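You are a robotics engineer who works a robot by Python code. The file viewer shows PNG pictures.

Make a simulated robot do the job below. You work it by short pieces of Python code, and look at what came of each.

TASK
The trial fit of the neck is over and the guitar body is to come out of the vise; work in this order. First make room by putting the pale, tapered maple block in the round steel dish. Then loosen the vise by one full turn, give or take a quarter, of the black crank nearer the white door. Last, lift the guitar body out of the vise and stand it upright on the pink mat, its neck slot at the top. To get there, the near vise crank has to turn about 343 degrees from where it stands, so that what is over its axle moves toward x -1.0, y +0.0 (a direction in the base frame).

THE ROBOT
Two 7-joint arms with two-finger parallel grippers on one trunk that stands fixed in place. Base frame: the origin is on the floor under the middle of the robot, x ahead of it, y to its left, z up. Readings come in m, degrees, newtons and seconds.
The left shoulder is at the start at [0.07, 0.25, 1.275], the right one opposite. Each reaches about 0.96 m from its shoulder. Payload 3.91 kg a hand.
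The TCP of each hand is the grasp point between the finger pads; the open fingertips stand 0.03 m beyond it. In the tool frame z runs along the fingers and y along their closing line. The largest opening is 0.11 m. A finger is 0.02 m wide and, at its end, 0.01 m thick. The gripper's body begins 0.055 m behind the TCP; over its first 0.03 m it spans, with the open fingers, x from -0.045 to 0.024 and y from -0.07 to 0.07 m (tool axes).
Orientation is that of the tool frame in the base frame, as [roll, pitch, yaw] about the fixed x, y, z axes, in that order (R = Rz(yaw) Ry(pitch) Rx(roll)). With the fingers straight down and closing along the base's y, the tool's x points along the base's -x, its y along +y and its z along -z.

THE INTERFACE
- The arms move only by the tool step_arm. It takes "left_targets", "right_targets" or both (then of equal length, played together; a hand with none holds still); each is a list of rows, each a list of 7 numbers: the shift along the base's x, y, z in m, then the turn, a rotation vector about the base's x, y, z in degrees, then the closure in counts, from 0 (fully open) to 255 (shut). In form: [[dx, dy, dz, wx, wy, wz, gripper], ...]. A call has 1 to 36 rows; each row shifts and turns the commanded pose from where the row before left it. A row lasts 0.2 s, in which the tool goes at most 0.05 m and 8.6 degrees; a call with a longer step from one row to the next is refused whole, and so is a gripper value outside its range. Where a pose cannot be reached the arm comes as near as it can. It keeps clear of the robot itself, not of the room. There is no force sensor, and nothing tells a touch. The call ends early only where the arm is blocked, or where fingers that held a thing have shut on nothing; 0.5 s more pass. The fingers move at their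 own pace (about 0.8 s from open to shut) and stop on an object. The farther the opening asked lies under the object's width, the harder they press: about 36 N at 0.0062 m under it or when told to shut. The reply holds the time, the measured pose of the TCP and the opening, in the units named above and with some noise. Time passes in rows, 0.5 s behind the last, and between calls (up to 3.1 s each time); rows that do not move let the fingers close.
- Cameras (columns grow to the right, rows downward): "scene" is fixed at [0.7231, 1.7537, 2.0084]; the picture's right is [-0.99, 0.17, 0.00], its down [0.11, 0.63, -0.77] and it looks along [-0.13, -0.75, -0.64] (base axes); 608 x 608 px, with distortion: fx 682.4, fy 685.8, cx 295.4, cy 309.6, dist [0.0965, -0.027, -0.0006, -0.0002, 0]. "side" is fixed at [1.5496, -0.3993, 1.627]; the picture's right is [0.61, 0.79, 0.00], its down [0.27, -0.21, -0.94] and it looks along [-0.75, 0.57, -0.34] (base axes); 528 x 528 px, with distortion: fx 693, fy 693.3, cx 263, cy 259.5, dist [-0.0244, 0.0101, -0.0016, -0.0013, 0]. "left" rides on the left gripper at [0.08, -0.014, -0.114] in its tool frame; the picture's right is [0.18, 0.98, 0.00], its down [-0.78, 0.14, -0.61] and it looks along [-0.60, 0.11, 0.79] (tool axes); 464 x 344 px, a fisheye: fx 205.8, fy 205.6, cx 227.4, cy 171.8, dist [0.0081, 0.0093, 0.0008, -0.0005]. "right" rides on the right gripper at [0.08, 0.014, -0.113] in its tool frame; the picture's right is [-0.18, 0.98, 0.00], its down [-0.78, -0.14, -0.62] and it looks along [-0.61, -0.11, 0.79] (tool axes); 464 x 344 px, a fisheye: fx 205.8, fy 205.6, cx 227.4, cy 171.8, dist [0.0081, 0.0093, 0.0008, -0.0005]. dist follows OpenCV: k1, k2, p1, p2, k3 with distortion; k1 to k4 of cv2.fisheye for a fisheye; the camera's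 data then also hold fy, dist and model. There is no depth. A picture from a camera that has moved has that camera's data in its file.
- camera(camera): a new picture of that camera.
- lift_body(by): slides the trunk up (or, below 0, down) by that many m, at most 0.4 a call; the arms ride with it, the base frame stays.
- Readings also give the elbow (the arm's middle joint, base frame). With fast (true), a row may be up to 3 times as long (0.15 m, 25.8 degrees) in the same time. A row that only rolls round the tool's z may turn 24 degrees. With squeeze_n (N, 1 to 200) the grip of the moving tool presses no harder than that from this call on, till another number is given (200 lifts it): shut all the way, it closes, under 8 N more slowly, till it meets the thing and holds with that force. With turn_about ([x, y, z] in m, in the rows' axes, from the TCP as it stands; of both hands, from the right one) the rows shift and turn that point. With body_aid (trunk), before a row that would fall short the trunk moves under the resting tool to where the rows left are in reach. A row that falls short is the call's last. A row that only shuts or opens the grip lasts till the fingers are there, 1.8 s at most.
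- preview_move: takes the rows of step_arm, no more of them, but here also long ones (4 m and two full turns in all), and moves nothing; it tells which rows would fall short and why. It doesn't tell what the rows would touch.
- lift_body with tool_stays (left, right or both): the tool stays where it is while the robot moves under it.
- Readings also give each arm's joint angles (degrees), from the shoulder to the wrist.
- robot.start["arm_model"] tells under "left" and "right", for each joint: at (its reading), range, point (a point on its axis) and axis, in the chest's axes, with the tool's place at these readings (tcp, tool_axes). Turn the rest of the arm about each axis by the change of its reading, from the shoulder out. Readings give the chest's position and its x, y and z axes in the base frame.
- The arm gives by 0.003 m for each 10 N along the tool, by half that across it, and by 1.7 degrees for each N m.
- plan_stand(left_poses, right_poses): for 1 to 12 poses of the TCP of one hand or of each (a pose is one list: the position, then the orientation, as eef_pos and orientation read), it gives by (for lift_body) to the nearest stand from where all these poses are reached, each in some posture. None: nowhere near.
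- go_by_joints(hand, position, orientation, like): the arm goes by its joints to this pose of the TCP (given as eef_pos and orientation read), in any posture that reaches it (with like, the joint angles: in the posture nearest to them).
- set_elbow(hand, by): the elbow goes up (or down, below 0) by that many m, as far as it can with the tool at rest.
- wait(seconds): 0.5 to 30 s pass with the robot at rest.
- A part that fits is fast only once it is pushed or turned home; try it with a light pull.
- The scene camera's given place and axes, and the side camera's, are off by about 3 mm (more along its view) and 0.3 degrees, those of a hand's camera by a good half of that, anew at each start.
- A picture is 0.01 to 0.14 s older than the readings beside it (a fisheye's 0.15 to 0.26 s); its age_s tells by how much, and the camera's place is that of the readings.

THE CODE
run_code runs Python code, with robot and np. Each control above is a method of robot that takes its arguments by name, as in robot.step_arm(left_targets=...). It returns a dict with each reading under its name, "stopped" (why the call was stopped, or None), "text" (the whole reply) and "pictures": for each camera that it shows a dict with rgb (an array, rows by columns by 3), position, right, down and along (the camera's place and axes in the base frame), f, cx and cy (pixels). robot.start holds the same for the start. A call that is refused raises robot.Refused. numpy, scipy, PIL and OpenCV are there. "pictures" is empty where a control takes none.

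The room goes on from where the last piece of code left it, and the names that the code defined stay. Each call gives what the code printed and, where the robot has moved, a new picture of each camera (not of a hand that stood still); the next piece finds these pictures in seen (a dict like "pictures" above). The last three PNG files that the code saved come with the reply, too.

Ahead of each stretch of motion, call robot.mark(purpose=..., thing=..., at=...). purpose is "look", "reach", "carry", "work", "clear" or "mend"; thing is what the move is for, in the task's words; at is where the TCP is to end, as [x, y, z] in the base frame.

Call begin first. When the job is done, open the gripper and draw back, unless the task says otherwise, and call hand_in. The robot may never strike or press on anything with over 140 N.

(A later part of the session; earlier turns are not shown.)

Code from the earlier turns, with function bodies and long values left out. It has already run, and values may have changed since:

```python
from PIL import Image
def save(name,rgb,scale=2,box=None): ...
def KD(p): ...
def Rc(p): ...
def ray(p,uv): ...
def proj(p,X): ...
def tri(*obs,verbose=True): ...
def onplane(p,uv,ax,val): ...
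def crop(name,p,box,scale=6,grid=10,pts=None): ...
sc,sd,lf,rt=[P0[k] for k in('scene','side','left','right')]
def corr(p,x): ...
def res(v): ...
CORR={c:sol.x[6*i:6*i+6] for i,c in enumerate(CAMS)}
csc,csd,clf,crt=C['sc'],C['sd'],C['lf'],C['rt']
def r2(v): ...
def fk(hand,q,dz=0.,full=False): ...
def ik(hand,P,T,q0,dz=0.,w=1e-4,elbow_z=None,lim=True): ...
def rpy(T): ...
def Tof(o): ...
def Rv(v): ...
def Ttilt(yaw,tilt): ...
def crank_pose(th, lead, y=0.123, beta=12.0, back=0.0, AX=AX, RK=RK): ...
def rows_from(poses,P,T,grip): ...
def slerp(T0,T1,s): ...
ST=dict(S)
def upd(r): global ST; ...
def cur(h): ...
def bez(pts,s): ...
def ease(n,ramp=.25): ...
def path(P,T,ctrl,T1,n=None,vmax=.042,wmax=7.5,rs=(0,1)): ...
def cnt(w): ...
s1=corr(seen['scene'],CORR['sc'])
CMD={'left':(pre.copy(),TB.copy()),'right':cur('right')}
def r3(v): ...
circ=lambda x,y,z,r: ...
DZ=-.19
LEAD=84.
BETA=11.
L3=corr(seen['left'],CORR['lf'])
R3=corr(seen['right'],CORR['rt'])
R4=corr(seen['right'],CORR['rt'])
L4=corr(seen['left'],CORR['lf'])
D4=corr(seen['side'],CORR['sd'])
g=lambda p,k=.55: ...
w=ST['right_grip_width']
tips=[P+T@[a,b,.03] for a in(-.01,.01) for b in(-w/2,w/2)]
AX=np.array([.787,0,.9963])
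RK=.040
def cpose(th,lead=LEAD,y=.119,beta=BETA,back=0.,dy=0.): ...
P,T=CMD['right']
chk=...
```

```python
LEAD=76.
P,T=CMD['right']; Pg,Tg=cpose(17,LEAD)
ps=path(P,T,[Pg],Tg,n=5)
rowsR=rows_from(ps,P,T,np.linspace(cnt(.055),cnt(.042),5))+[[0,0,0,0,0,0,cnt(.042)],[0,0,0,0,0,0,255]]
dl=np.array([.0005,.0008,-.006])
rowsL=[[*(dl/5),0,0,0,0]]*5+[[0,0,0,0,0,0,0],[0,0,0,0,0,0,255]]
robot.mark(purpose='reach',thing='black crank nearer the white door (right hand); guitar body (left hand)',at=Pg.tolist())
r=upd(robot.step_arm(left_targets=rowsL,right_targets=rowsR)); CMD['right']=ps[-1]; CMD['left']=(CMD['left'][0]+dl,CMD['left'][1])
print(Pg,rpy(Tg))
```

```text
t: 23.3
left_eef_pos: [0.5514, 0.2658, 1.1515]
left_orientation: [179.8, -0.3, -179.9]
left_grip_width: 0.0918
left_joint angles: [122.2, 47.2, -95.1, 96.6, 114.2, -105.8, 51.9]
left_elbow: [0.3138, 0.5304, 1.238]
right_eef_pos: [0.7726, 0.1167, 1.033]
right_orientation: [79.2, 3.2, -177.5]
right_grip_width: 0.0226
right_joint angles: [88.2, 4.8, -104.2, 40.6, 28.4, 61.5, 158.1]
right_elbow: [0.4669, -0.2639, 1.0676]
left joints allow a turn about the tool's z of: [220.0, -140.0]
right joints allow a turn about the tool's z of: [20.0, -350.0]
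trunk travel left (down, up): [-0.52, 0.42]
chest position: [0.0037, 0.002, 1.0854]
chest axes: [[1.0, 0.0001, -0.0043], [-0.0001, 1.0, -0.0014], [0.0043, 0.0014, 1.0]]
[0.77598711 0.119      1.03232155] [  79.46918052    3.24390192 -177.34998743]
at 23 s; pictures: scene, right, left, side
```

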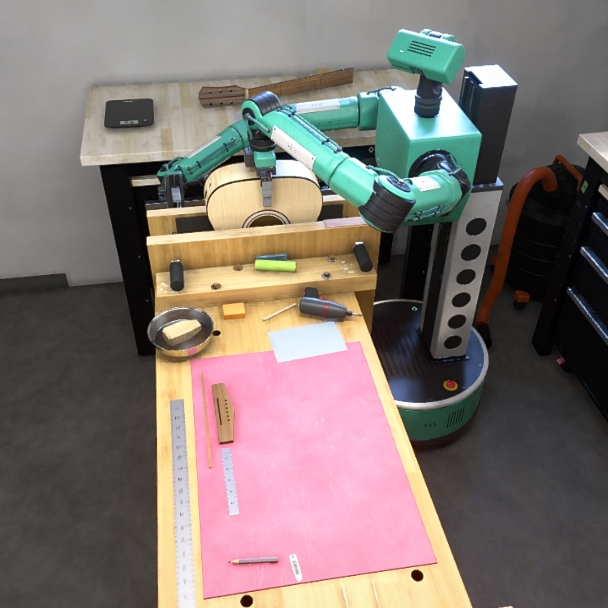

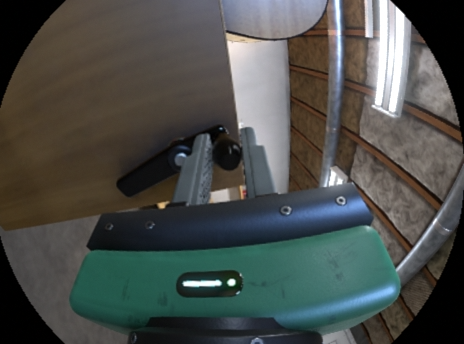

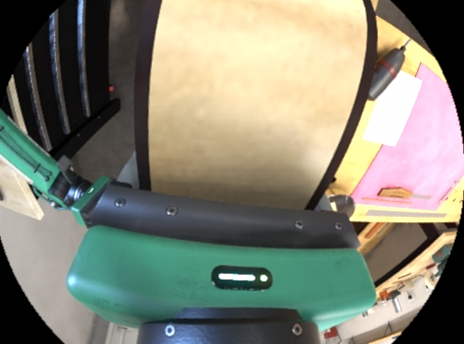

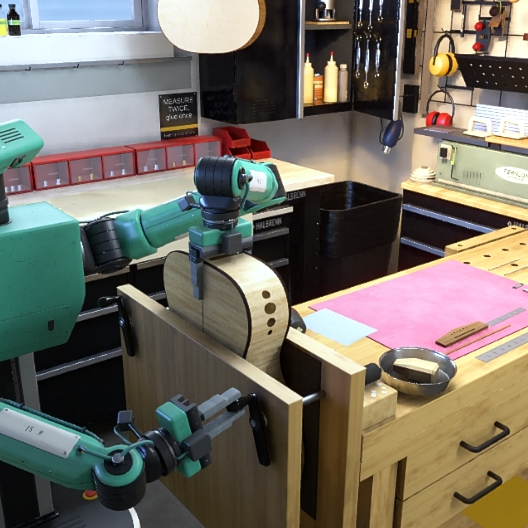

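```python
R5=corr(seen['right'],CORR['rt']);D5=corr(seen['side'],CORR['sd'])
P,T=cur('right');w=ST['right_grip_width']
pads=[P+T@[a,b,c] for a in(-.01,.01) for b in(-w/2,w/2) for c in(0,.015,.03)]
crop('a.png',g(R5),(160,110,290,210),9,pts=proj(R5,pads))
crop('b.png',g(D5),(175,370,285,475),9,pts=proj(D5,pads))
X=tri((R4,(225,122)),(R5,(229,160)));print(T.T@(X-P))
X=onplane(R5,(229,160),1,.1215);print(X,T.T@(X-P))
print(onplane(R5,(181,159.5),1,.1615))
```

```text
[0.7749 0.1216 1.0344] [[0.6, 0.2], [-0.8, -0.1]]
[-0.00257894  0.00030624  0.00496286]
[0.77506506 0.1215     1.03490574] [-0.0027743   0.00084412  0.00493346]
[0.78861485 0.1615     0.99646068]
at 23 s; pictures: a.png, b.png
```

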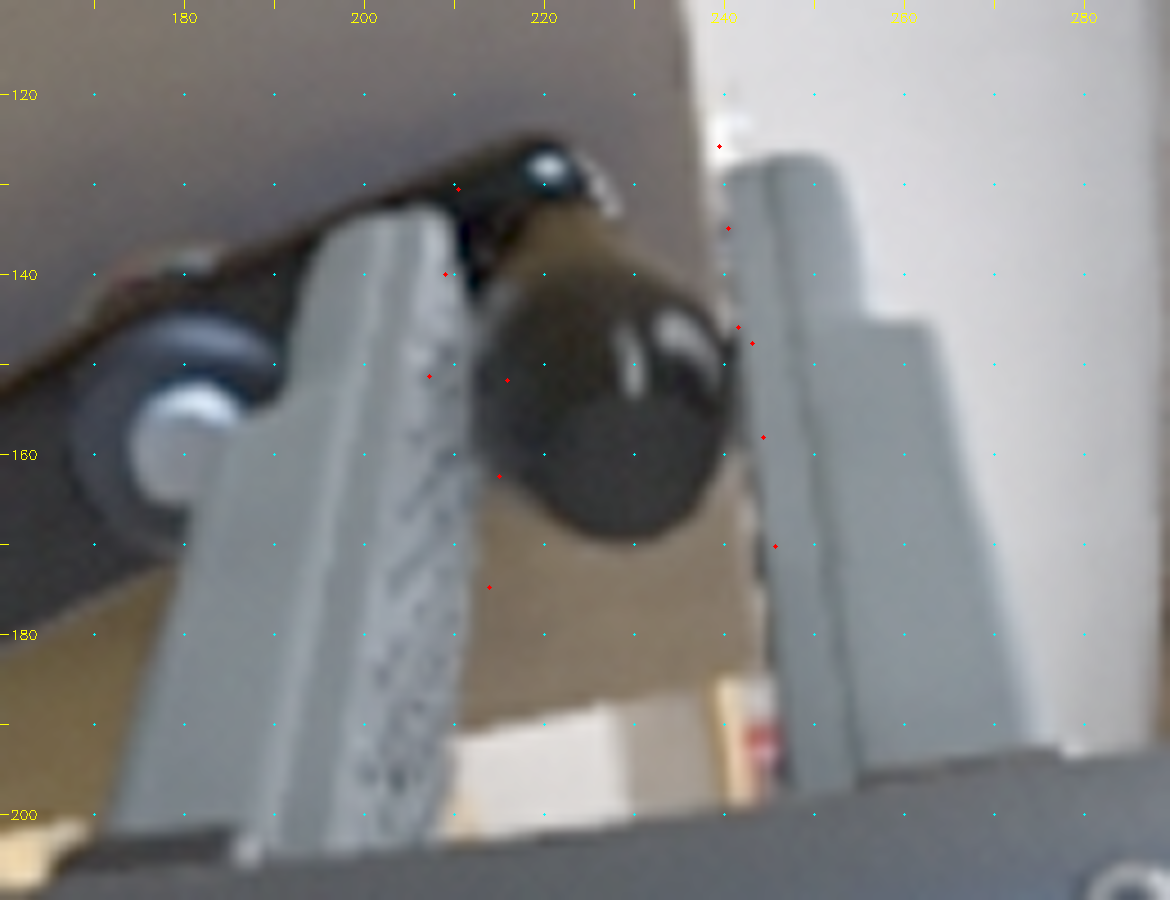

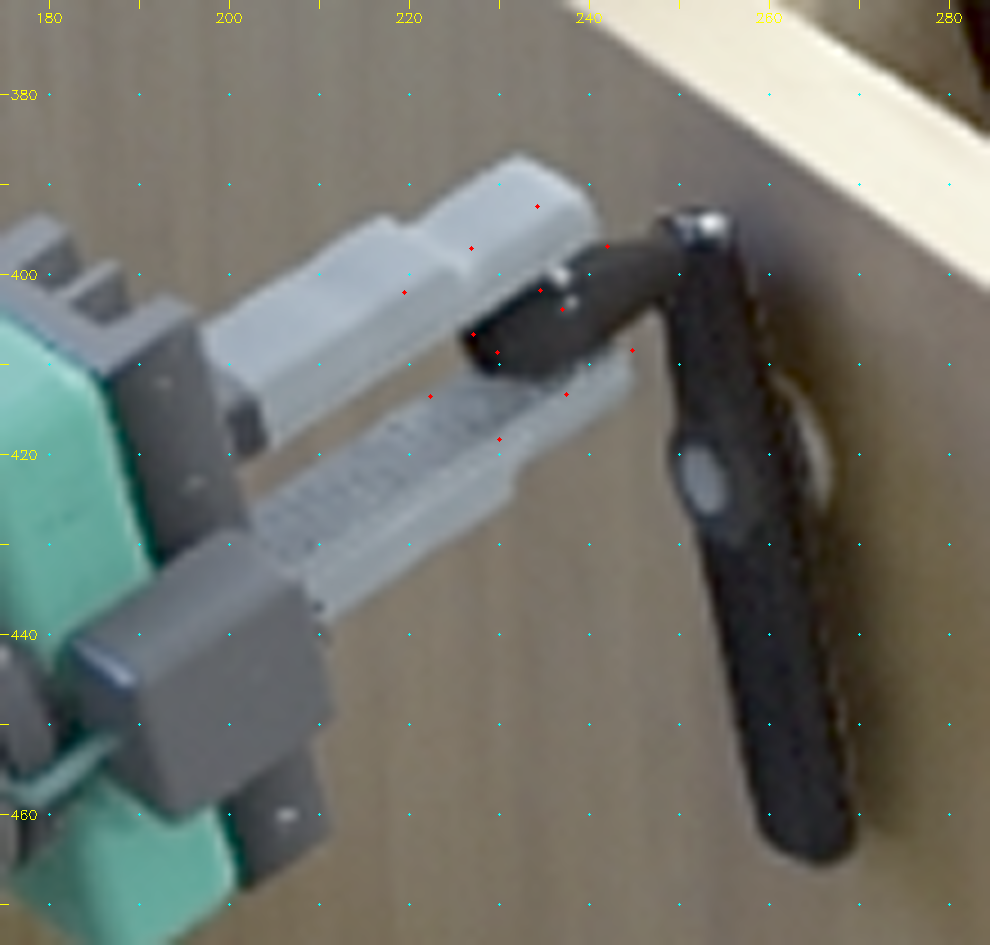

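```python
PK,TK=cur('right'); AXm=np.array([.7868,0,.9964])
def kp(a):
    R=Rv([0,-a,0]); return AXm+R@(PK-AXm)+[0,-.003*a/360,0],R@TK
angs=np.cumsum([3,6.5,8.3,8.3,8.3,8.3,8.3,8.3,7,3.7])
rows=rows_from([kp(a) for a in angs],*kp(0),255)
robot.mark(purpose='work',thing='black crank nearer the white door',at=kp(348)[0].tolist())
r=upd(robot.step_arm(right_targets=rows)); A_DONE=angs[-1]; print(r['stopped'],A_DONE,kp(A_DONE)[0],rpy(kp(A_DONE)[1]))
```

```text
t: 25.8
left_eef_pos: [0.5513, 0.2654, 1.1515]
left_orientation: [179.8, -0.3, -179.9]
left_grip_width: 0.0918
left_joint angles: [122.3, 47.1, -95.1, 96.5, 114.2, -105.9, 51.9]
left_elbow: [0.3127, 0.5308, 1.2358]
right_eef_pos: [0.7499, 0.1161, 0.9977]
right_orientation: [87.4, 73.3, -171.7]
right_grip_width: 0.0226
right_joint angles: [86.7, 4.6, -100.8, 39.5, 11.5, 66.6, 95.6]
right_elbow: [0.4687, -0.2621, 1.0577]
right joints allow a turn about the tool's z of: [80.0, -280.0]
trunk travel left (down, up): [-0.52, 0.42]
chest position: [0.0051, 0.0015, 1.084]
chest axes: [[1.0, -0.0001, -0.0042], [0.0001, 1.0, -0.0011], [0.0042, 0.0011, 1.0]]
None 70.0 [0.74755056 0.11611667 0.9955743 ] [  87.27015776   73.02387686 -171.42161892]
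at 26 s; pictures: scene, right, side
```

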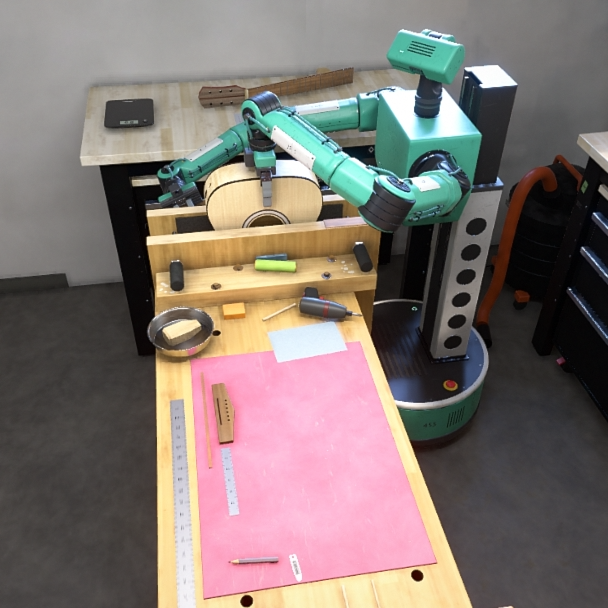

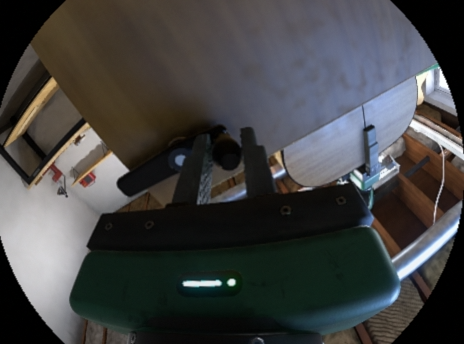

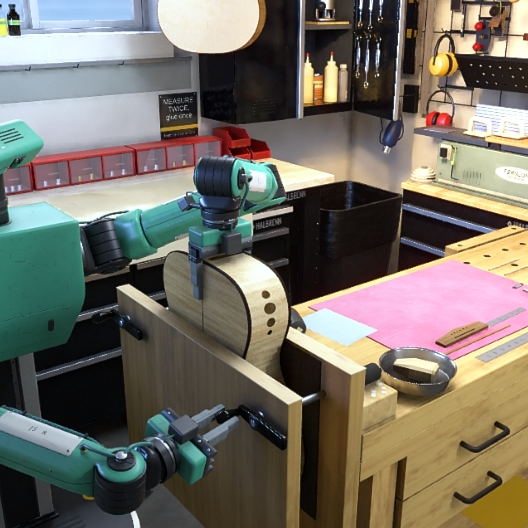

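```python
PK2,TK2=cur('right'); AX2=np.array([.7873,0,.9974])
def kp2(a):
    R=Rv([0,-a,0]); return AX2+R@(PK2-AX2)+[0,-.003*a/360,0],R@TK2
angs=np.cumsum([3,6.5]+[(278-20.2)/32]*32+[7,3.7])
rows=rows_from([kp2(a) for a in angs],*kp2(0),255)
pv=robot.preview_move(right_targets=rows)['text'];print(pv)
if pv.startswith('every row'):
    robot.mark(purpose='work',thing='black crank nearer the white door',at=kp2(278)[0].tolist())
    r=upd(robot.step_arm(right_targets=rows)); print(r['stopped'],kp2(278)[0],rpy(kp2(278)[1]))
```

```text
every row is in reach
t: 33.3
left_eef_pos: [0.551, 0.2655, 1.1515]
left_orientation: [179.8, -0.3, -179.9]
left_grip_width: 0.0918
left_joint angles: [122.2, 47.2, -95.1, 96.6, 114.1, -105.8, 51.9]
left_elbow: [0.3127, 0.5308, 1.2358]
right_eef_pos: [0.782, 0.1128, 1.0365]
right_orientation: [79.1, -8.6, -177.6]
right_grip_width: 0.0226
right_joint angles: [71.2, 1.1, -51.3, 40.0, -33.1, 60.6, -168.9]
right_elbow: [0.4531, -0.2444, 0.9676]
right joints allow a turn about the tool's z of: [360.0, 0.0]
trunk travel left (down, up): [-0.52, 0.42]
chest position: [0.0049, 0.0015, 1.0846]
chest axes: [[1.0, 0.0, -0.0038], [0.0, 1.0, -0.0011], [0.0038, 0.0011, 1.0]]
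None [0.78239201 0.11378333 1.03447778] [  79.08882053   -8.52727693 -177.59596766]
at 33 s; pictures: scene, right, side
```

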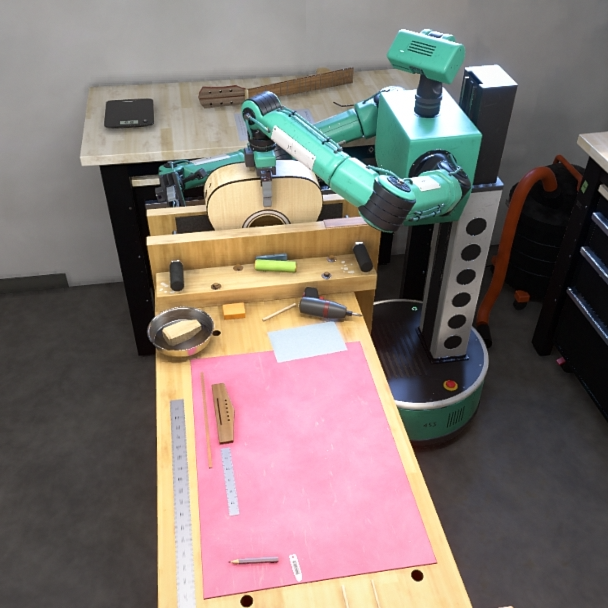

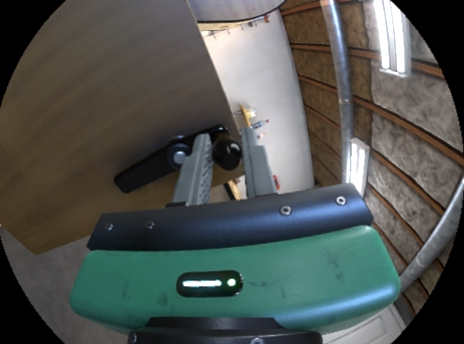

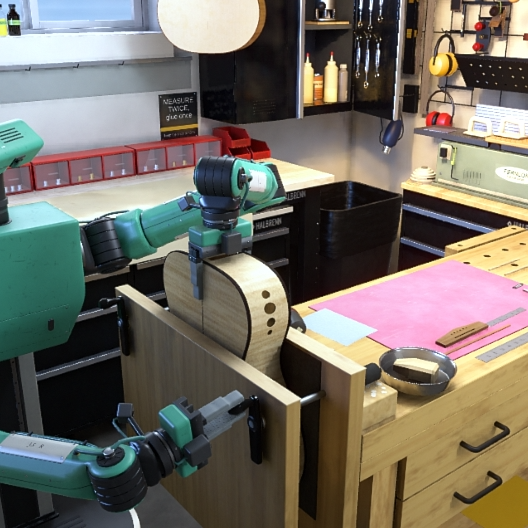

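```python
P,T=cur('right'); Pe=P-.11*T[:,2]+[-.04,0,0]
ps=path(P,T,[P-.08*T[:,2],Pe],T,n=6)
rows=[[0,0,0,0,0,0,cnt(.05)]]+rows_from(ps,P,T,cnt(.05))
pv=robot.preview_move(right_targets=rows)['text'];print(pv)
if pv.startswith('every row'):
    robot.mark(purpose='clear',thing='black crank nearer the white door',at=Pe.tolist())
    r=upd(robot.step_arm(right_targets=rows)); print(r['stopped'])
```

```text
every row is in reach
t: 35.2
left_eef_pos: [0.5513, 0.2658, 1.1515]
left_orientation: [179.9, -0.3, -179.9]
left_grip_width: 0.0918
left_joint angles: [122.2, 47.0, -95.0, 96.6, 114.2, -105.8, 52.0]
left_elbow: [0.3141, 0.5293, 1.2372]
right_eef_pos: [0.7709, 0.0471, 1.0198]
right_orientation: [79.3, -8.5, -177.5]
right_grip_width: 0.0497
right_joint angles: [67.4, 10.5, -52.2, 50.3, -31.0, 60.7, -167.5]
right_elbow: [0.4396, -0.3081, 0.9454]
right joints allow a turn about the tool's z of: [360.0, -10.0]
trunk travel left (down, up): [-0.52, 0.42]
chest position: [0.0049, 0.0038, 1.0856]
chest axes: [[1.0, 0.0002, -0.0043], [-0.0002, 1.0, -0.0024], [0.0043, 0.0024, 1.0]]
stopped in row 6 (right hand): the arm was blocked; the commanded pose is now the measured one
stopped in row 6 (right hand): the arm was blocked; the commanded pose is now the measured one
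at 35 s; pictures: scene, right, side
```

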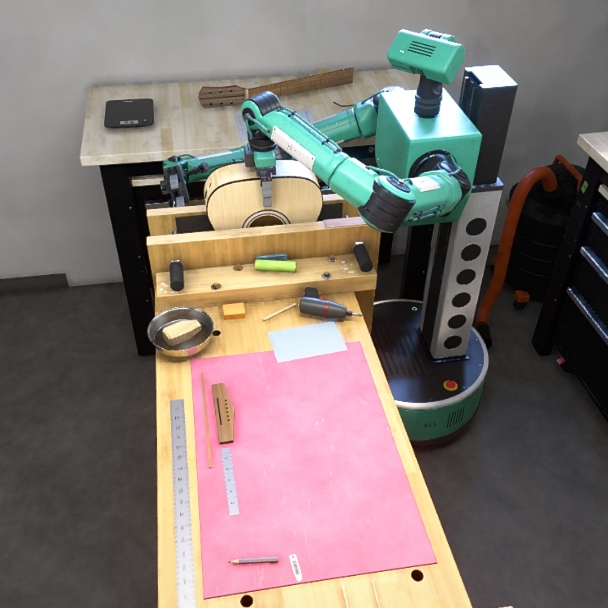

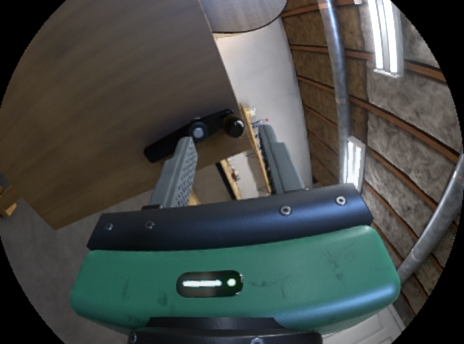

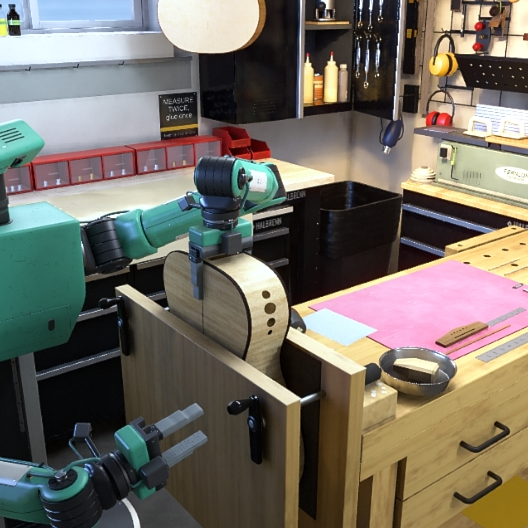

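```python
S6=corr(seen['scene'],CORR['sc']);D6=corr(seen['side'],CORR['sd']);R6=corr(seen['right'],CORR['rt'])
a=crop(None,sc,(70,60,420,190),4,grid=0);b=crop(None,s1,(70,60,420,190),4);c=crop(None,S6,(70,60,420,190),4,pts=proj(S6,[ST['right_elbow']]))
Image.fromarray(np.vstack([b,c])).save('a.png')
crop('b.png',lf,(0,120,70,220),9)
print('bench corner');tri((csc,(80.7,157.5)),(clf,(31,195.5)))
for z in(.9,.92,.94,.96): print(z,onplane(csc,(80.7,157.5),2,z),onplane(csc,(300,143.5),2,z),onplane(crt,(100,105),2,z),onplane(crt,(66,10),2,z))
print('jaw corner',onplane(D6,(286,405),2,1.0567),onplane(csd,(288.5,404.2),2,1.0567))
crop('c.png',g(R6),(130,90,260,170),9)
```

```text
bench corner
[ 1.0721 -0.3815  0.9258] [[0.3, 1.2], [-0.6, 0.5]]
0.9 [ 1.08185386 -0.441206    0.9       ] [ 0.33553497 -0.43216702  0.9       ] [ 0.59759485 -0.38141579  0.9       ] [ 0.22815561 -0.38357304  0.9       ]
0.92 [ 1.07537482 -0.40158731  0.92      ] [ 0.34252153 -0.39271142  0.92      ] [ 0.59421716 -0.36603233  0.92      ] [ 0.23657285 -0.36812071  0.92      ]
0.94 [ 1.06889578 -0.36196862  0.94      ] [ 0.34950808 -0.35325582  0.94      ] [ 0.59083947 -0.35064887  0.94      ] [ 0.24499008 -0.35266837  0.94      ]
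0.96 [ 1.06241673 -0.32234993  0.96      ] [ 0.35649464 -0.31380023  0.96      ] [ 0.58746178 -0.33526541  0.96      ] [ 0.25340732 -0.33721604  0.96      ]
jaw corner [0.84862051 0.17770122 1.0567    ] [0.849198   0.18212457 1.0567    ]
at 35 s; pictures: a.png, b.png, c.png
```

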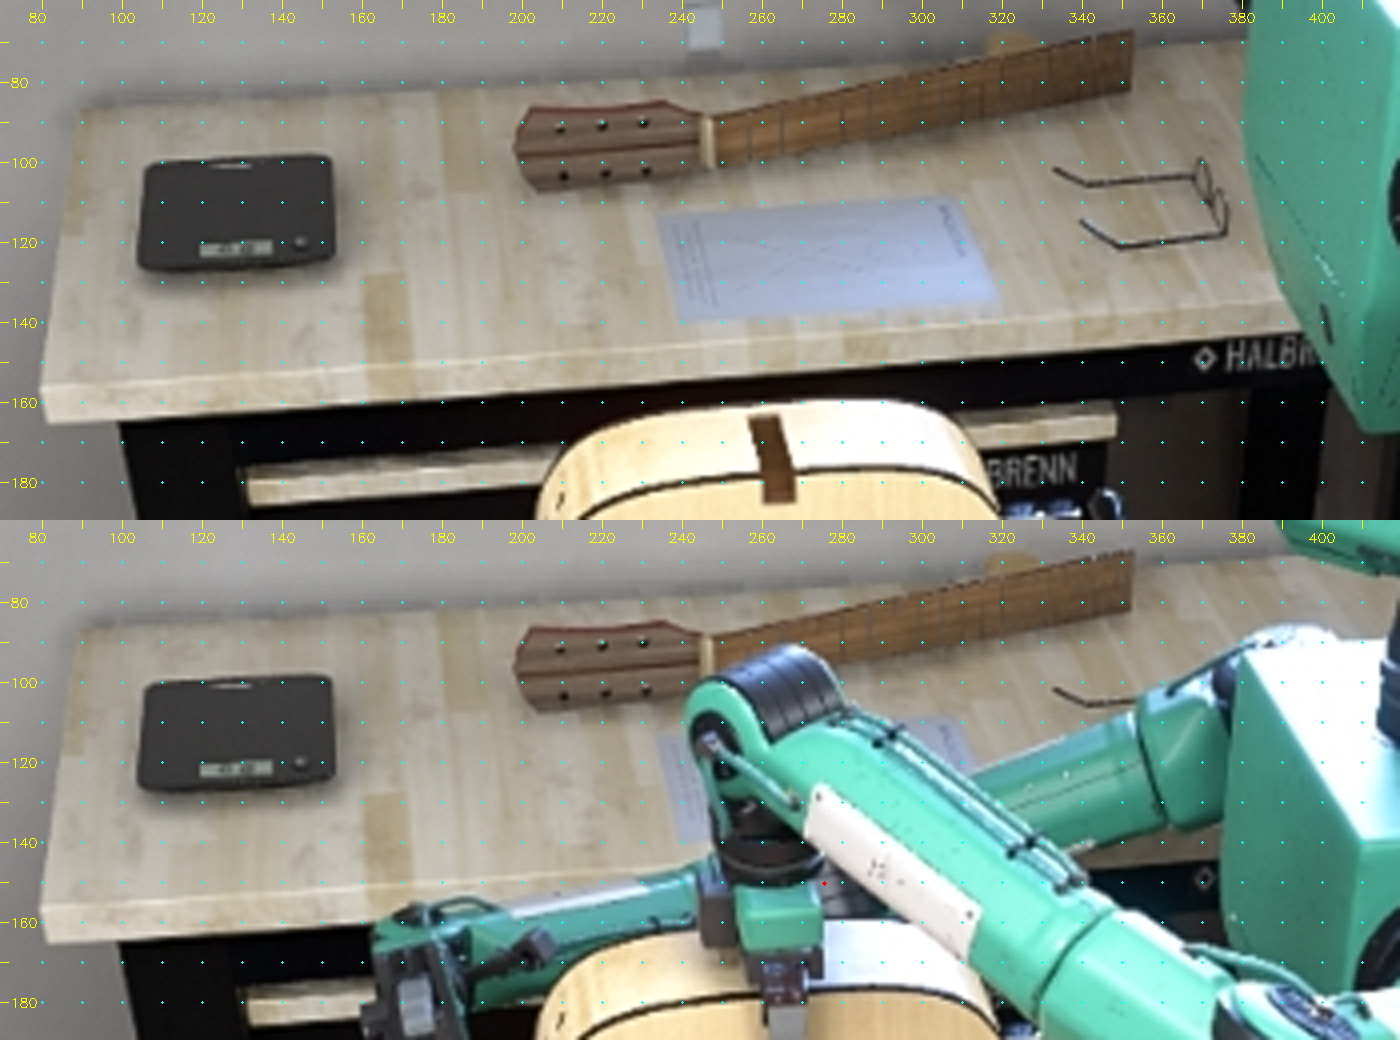

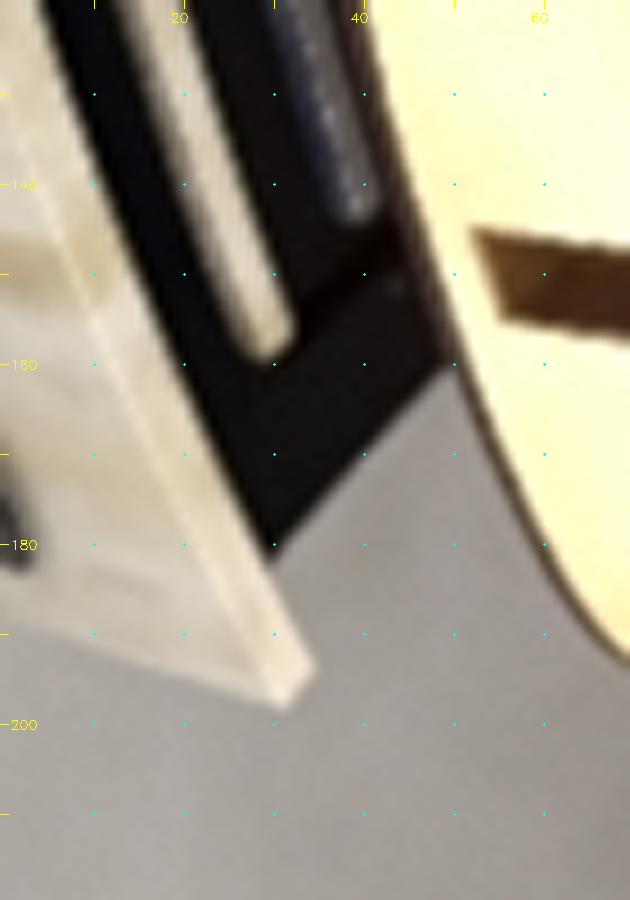

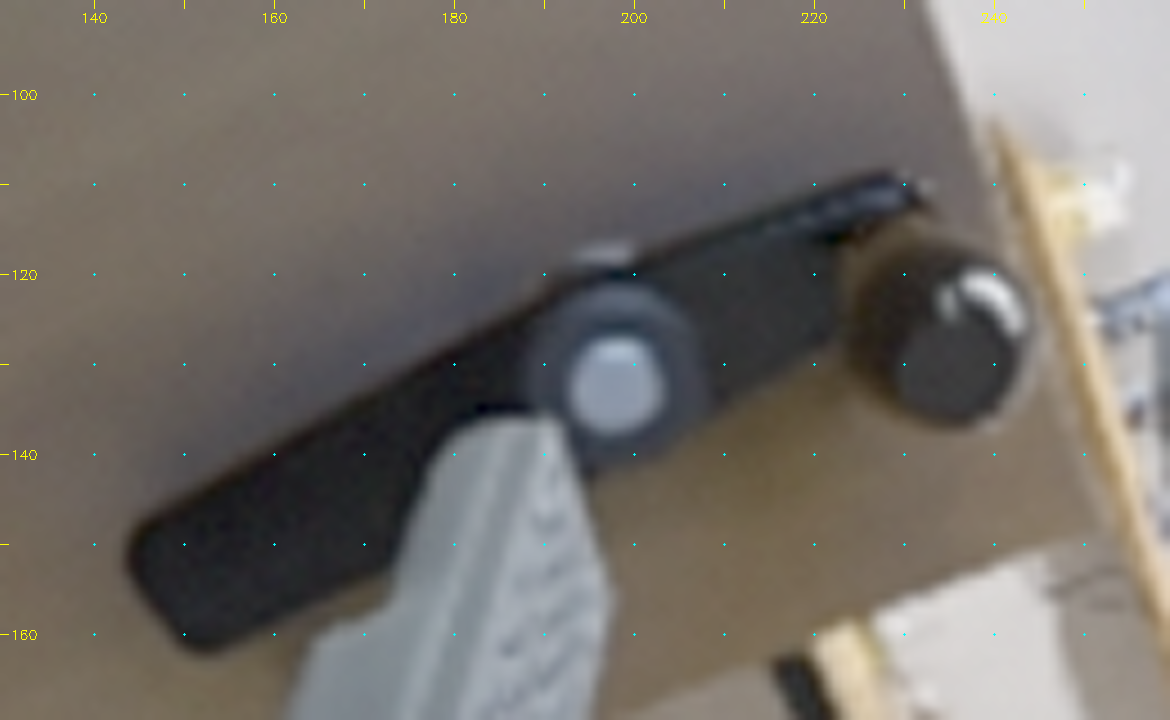

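```python
h=onplane(R6,(198,132.5),1,.1575);k=onplane(R6,(235,130.5),1,.1175);l=onplane(R6,(147.5,157.5),1,.161)
print(h,k,l,'angle now',np.degrees(np.arctan2(-(k-h)[0],(k-h)[2])),np.degrees(np.arctan2((l-h)[0],-(l-h)[2])))
P,T=cur('right'); Pe=P+[.022,0.002,0.006]
q,e=ik('right',fk('right',ST['right_joint angles'],DZ)[0]+Pe-P,T,ST['right_joint angles'],DZ);print(np.round(q),fk('right',q,DZ,True)[2][3])
rows=rows_from(path(P,T,[Pe],T,n=3),P,T,cnt(.05))
robot.mark(purpose='mend',thing='right elbow off the side bench',at=Pe.tolist())
r=upd(robot.step_arm(right_targets=rows)); print(r['stopped'])
```

```text
[0.78759259 0.1575     0.99618268] [0.78457741 0.1175     1.03569992] [0.79233854 0.161      0.92296886] angle now 4.363225927594158 3.7089077669569073
[  71.    7.  -52.   41.  -31.   65. -169.] [ 0.45199631 -0.28276402  0.96536899]
t: 36.2
left_eef_pos: [0.5513, 0.2637, 1.1511]
left_orientation: [179.8, -0.3, -179.9]
left_grip_width: 0.0918
left_joint angles: [122.2, 47.1, -95.0, 96.6, 114.2, -105.9, 52.0]
left_elbow: [0.3141, 0.5293, 1.2372]
right_eef_pos: [0.792, 0.0487, 1.0268]
right_orientation: [79.1, -8.7, -177.6]
right_grip_width: 0.0497
right_joint angles: [70.6, 6.9, -51.6, 41.3, -30.9, 64.9, -169.0]
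right_elbow: [0.4486, -0.2825, 0.9629]
right joints allow a turn about the tool's z of: [360.0, 0.0]
trunk travel left (down, up): [-0.52, 0.42]
chest position: [0.0043, 0.0006, 1.0855]
chest axes: [[1.0, -0.0001, -0.0045], [0.0001, 1.0, -0.0012], [0.0045, 0.0012, 1.0]]
None
at 36 s; pictures: scene, right, side
```

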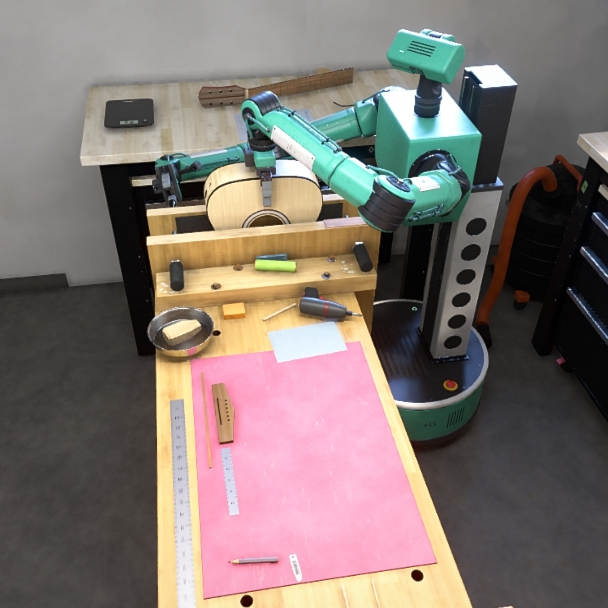

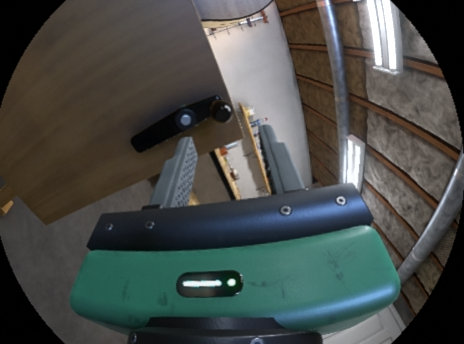

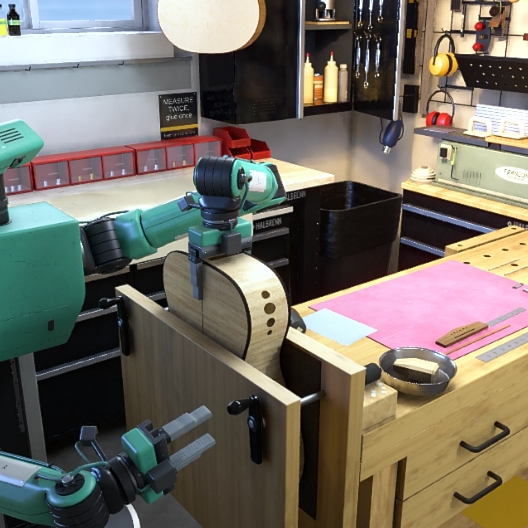

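```python
print('lamp end');tri((R3,(351,129)),(R4,(370,129)))
R7=corr(seen['right'],CORR['rt'])
Lb=robot.camera(camera='left')['pictures']['left']
rows=[[0,0,z,0,0,0,255] for z in(.002,.004,.006,.007,.007,.004)]
robot.mark(purpose='carry',thing='guitar body',at=[.55,.80,1.39])
r=upd(robot.step_arm(left_targets=rows)); print(r['stopped'])
```

```text
lamp end
[1.1272 0.8602 2.1562] [[-0.0, -0.2], [0.0, 0.2]]
t: 37.9
left_eef_pos: [0.5518, 0.2633, 1.1814]
left_orientation: [180.0, -0.4, -179.9]
left_grip_width: 0.0918
left_joint angles: [127.0, 45.5, -98.0, 93.6, 117.3, -106.7, 50.3]
left_elbow: [0.3063, 0.5209, 1.2596]
right_eef_pos: [0.7924, 0.0491, 1.0264]
right_orientation: [79.1, -8.8, -177.6]
right_grip_width: 0.0497
right_joint angles: [70.5, 7.0, -51.6, 41.6, -30.9, 64.7, -169.0]
right_elbow: [0.4486, -0.2825, 0.9629]
left joints allow a turn about the tool's z of: [220.0, -130.0]
trunk travel left (down, up): [-0.52, 0.42]
chest position: [0.0051, 0.0013, 1.0854]
chest axes: [[1.0, 0.0, -0.0055], [0.0, 1.0, -0.0014], [0.0055, 0.0014, 1.0]]
None
at 38 s; pictures: scene, left, side
```

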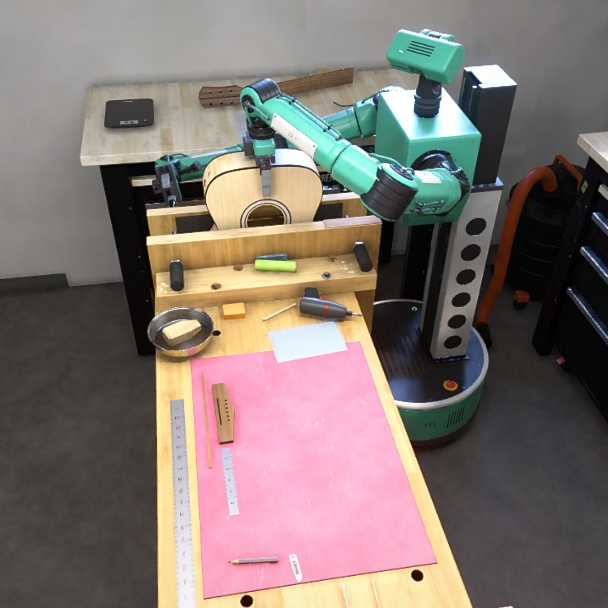

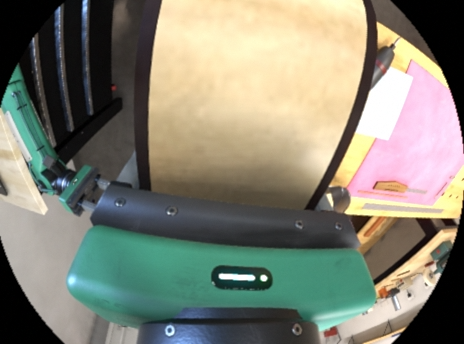

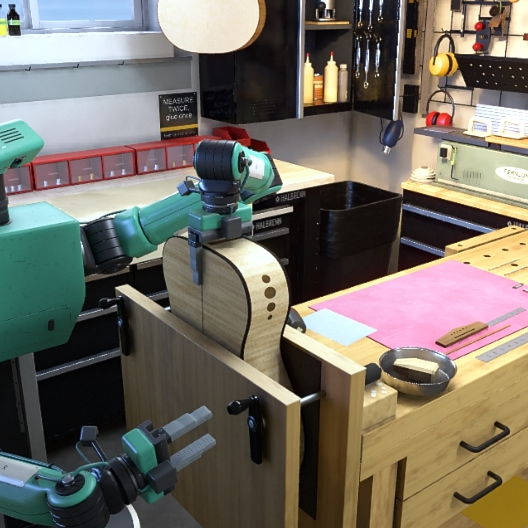

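```python
o1,d1=ray(R3,(312,60));o2,d2=ray(R4,(332,60))
t=np.linalg.solve(np.c_[d1[1:],-d2[1:]],(o2-o1)[1:]);duct=o1+d1*t[0];print('duct',duct)
if duct[2]>2.0 or duct[1]>1.3:
    robot.mark(purpose='carry',thing='guitar body',at=[.55,.80,1.39])
    r=upd(robot.lift_body(by=.39)); print(r['stopped'])
```

```text
duct [0.76567032 1.36126642 2.10199998]
t: 43.1
left_eef_pos: [0.5532, 0.264, 1.5714]
left_orientation: [180.0, -0.4, -179.9]
left_grip_width: 0.0918
left_joint angles: [127.0, 45.7, -97.9, 93.9, 117.3, -106.6, 50.6]
left_elbow: [0.3047, 0.5217, 1.6511]
right_eef_pos: [0.7956, 0.0488, 1.4148]
right_orientation: [79.1, -8.8, -177.6]
right_grip_width: 0.0497
right_joint angles: [70.4, 7.2, -52.1, 41.7, -30.3, 64.5, -169.3]
right_elbow: [0.4518, -0.2815, 1.3508]
trunk travel left (down, up): [-0.91, 0.03]
chest position: [0.0079, 0.0019, 1.4742]
chest axes: [[1.0, 0.0, -0.0057], [0.0, 1.0, -0.0013], [0.0057, 0.0013, 1.0]]
None
at 43 s; pictures: scene, right, left, side
```

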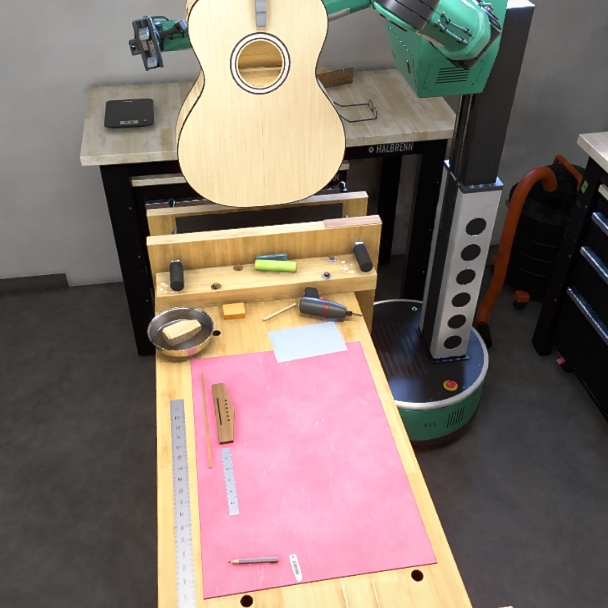

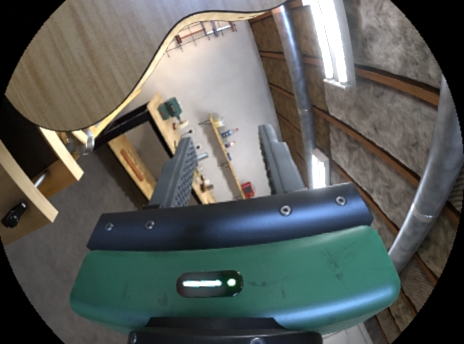

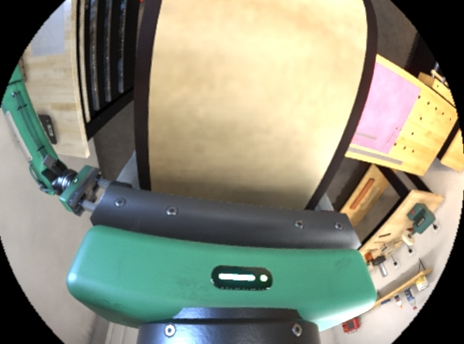

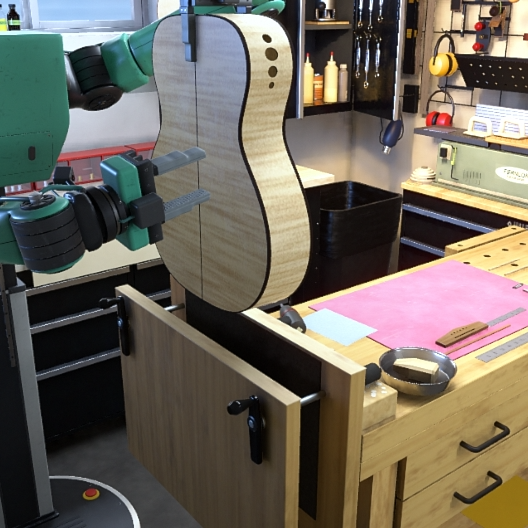

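```python
S8=corr(seen['scene'],CORR['sc']);D8=corr(seen['side'],CORR['sd']);R8=corr(seen['right'],CORR['rt']);P8,T8=cur('left')
crop('a.png',S8,(165,110,360,235),7)
crop('b.png',D8,(145,200,325,330),7)
gray=S8['rgb'].astype(float).mean(2)
out=[]
for u in range(190,336,6):
    col=gray[150:215,u]; i=np.argmax(col<130); v=150+i-1+(col[i-1]-130)/(col[i-1]-col[i])
    X=onplane(S8,(u,v),1,P8[1]+.046); out.append(X); print(u,round(v,1),np.round(X-P8,4))
print('width',onplane(S8,(177.5,150),1,.31)-P8,onplane(S8,(346,140),1,.31)-P8)
print('seam',onplane(D8,(202.3,298.5),1,P8[1]-.046)-P8,onplane(D8,(195.5,65),1,P8[1]-.046)-P8)
for uv in[(211,384),(224,382),(234.5,412),(233,440),(219,442),(229,447),(238.6,513.6)]: print('bridge/ruler',onplane(csc,uv,2,.938))
```

```text
190 185.1 [ 0.176   0.046  -0.3799]
196 191.2 [ 0.1636  0.046  -0.3971]
202 195.6 [ 0.1506  0.046  -0.4102]
208 199.3 [ 0.1373  0.046  -0.4214]
214 202.0 [ 0.1236  0.046  -0.4302]
220 203.8 [ 0.1096  0.046  -0.4366]
226 205.0 [ 0.0954  0.046  -0.4411]
232 205.8 [ 0.081   0.046  -0.4448]
238 206.6 [ 0.0665  0.046  -0.4485]
244 206.6 [ 0.0519  0.046  -0.4498]
250 206.4 [ 0.0372  0.046  -0.4506]
256 205.6 [ 0.0223  0.046  -0.4499]
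262 205.5 [ 0.0075  0.046  -0.451 ]
268 204.7 [-0.0074  0.046  -0.4502]
274 204.2 [-0.0223  0.046  -0.4503]
280 203.6 [-0.0372  0.046  -0.4501]
286 202.7 [-0.0522  0.046  -0.449 ]
292 201.6 [-0.0672  0.046  -0.4473]
298 199.8 [-0.0822  0.046  -0.4438]
304 198.0 [-0.0973  0.046  -0.4401]
310 195.2 [-0.1122  0.046  -0.4337]
316 192.0 [-0.1271  0.046  -0.4262]
322 187.6 [-0.1418  0.046  -0.4154]
328 182.1 [-0.1563  0.046  -0.4019]
334 174.9 [-0.1705  0.046  -0.3837]
width [ 0.19472848  0.046      -0.28938043] [-0.19557907  0.046      -0.29545522]
seam [ 0.00222738 -0.046      -0.4501828 ] [ 0.00671641 -0.046      -0.03725999]
bridge/ruler [0.72944149 0.71440271 0.938     ]
bridge/ruler [0.70140173 0.71316094 0.938     ]
bridge/ruler [0.68733255 0.80160872 0.938     ]
bridge/ruler [0.69727938 0.87346564 0.938     ]
bridge/ruler [0.72494725 0.87375336 0.938     ]
bridge/ruler [0.706629   0.88931949 0.938     ]
bridge/ruler [0.70294462 1.03963695 0.938     ]
at 43 s; pictures: a.png, b.png
```

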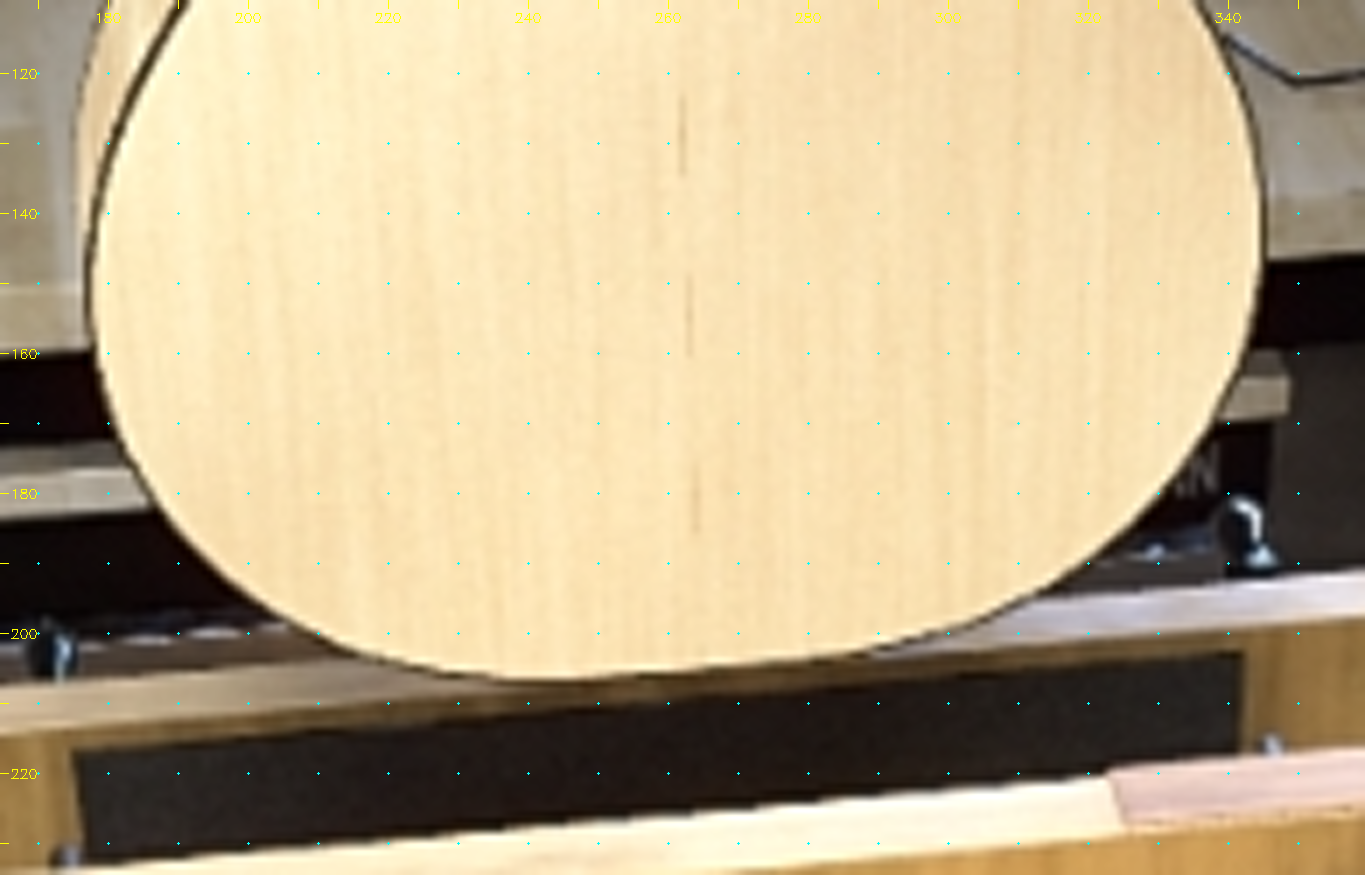

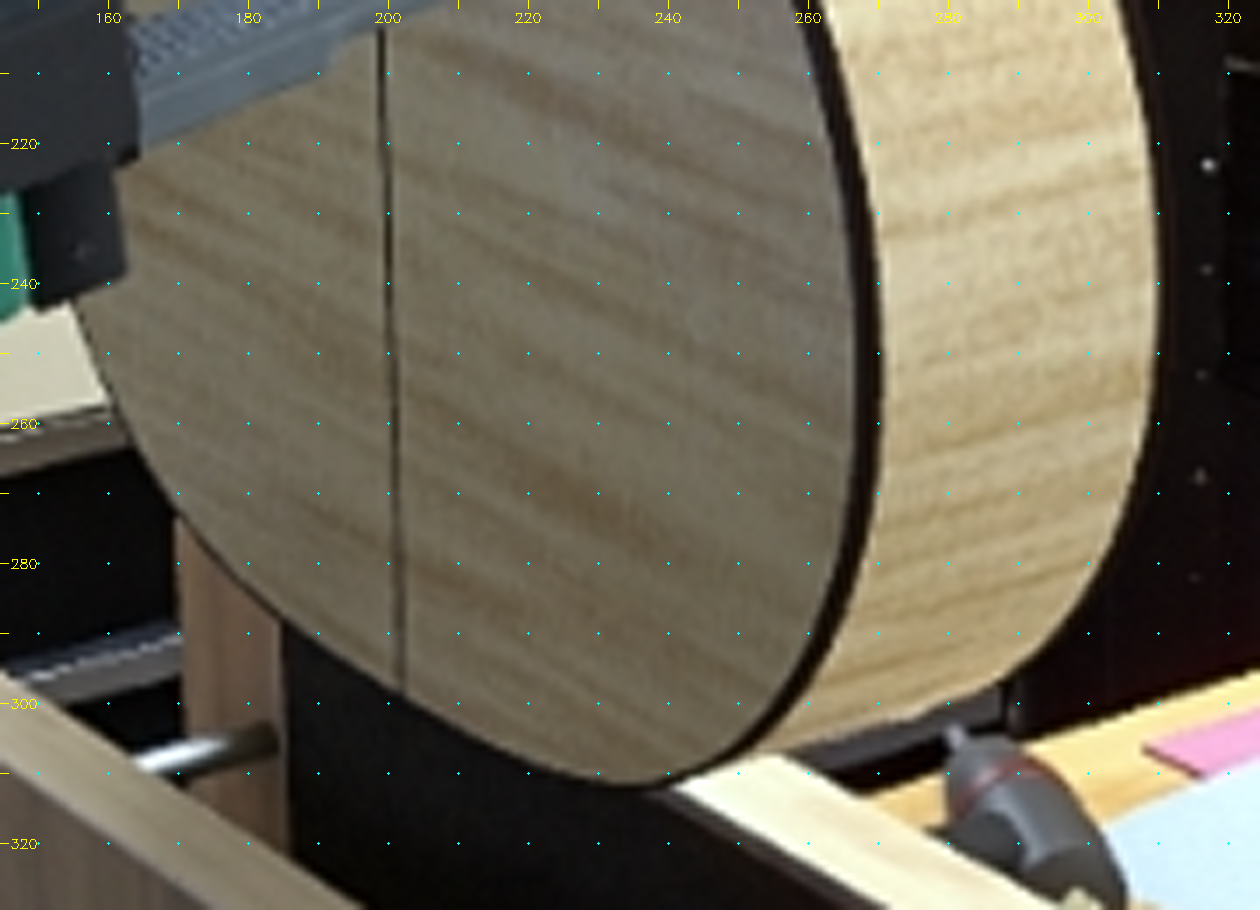

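```python
P,T=cur('left'); TM=Rv([0,0,45])@T; PM=np.array([.553,.802,1.41])
ps=path(P,T,[[.553,.55,P[2]+.005],[.548,.79,P[2]-.02],PM],TM,n=30,rs=(.1,.92))
rows=rows_from(ps,P,T,255)
prof=np.array([[o[0]-P8[0],o[2]-P8[2]] for o in out]+[[.195,-.29],[-.195,-.29]])
G=np.array([[x,y,z] for x,z in prof for y in(-.046,0,.046)])@T8
boxes={'jaw':(.26,.85,.17,.35,1.065),'shelf':(.28,.85,.35,.46,1.02),'drill':(.35,.55,.43,.57,.99),'dish':(.70,.87,.48,.64,.98),'bridge':(.68,.74,.70,.88,.945)}
for nme,(x0,x1,y0,y1,zt) in boxes.items():
    m=9
    for p,t in ps:
        W=G@t.T+p; d=np.c_[np.maximum(0,np.maximum(x0-W[:,0],W[:,0]-x1)),np.maximum(0,np.maximum(y0-W[:,1],W[:,1]-y1)),np.maximum(0,W[:,2]-zt)]
        m=min(m,np.linalg.norm(d,axis=1).min())
    print(nme,round(m,3))
ql=np.array(ST['left_joint angles'])
for i,(p,t) in enumerate(ps):
    ql,e=ik('left',p,t,ql,.2)
    if i%4==1: print(np.round(p,3),np.round(ql),round(e,3),np.round(fk('left',ql,.2,True)[2][3],2))
print(robot.preview_move(left_targets=rows+[[0,0,-.03,0,0,0,255],[-.05,-.05,.13,0,0,0,0]])['text'])
```

```text
jaw 0.055
shelf 0.094
drill 0.087
dish 0.129
bridge 0.033
[0.553 0.274 1.572] [ 126.   46.  -98.   92.  117. -107.   48.] 0.0 [0.31 0.52 1.65]
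[0.553 0.345 1.572] [ 127.   53.  -99.   91.  114. -110.   43.] 0.0 [0.28 0.56 1.63]
[0.553 0.443 1.569] [ 128.   59. -101.   86.  108. -113.   39.] 0.0 [0.25 0.58 1.61]
[0.552 0.541 1.562] [ 129.   64. -104.   77.  102. -115.   34.] 0.0 [0.22 0.6  1.59]
[0.551 0.638 1.545] [ 129.   66. -107.   65.   96. -114.   27.] 0.0 [0.22 0.61 1.58]
[0.551 0.73  1.511] [ 125.   65. -109.   49.   92. -110.   20.] 0.0 [0.23 0.6  1.58]
[0.552 0.792 1.447] [ 117.   64. -110.   36.   93. -103.   16.] 0.0 [0.25 0.6  1.56]
[0.553 0.802 1.41 ] [ 113.   65. -110.   36.   95.  -99.   15.] 0.0 [0.25 0.6  1.54]
every row is in reach
at 43 s; pictures: scene, side
```

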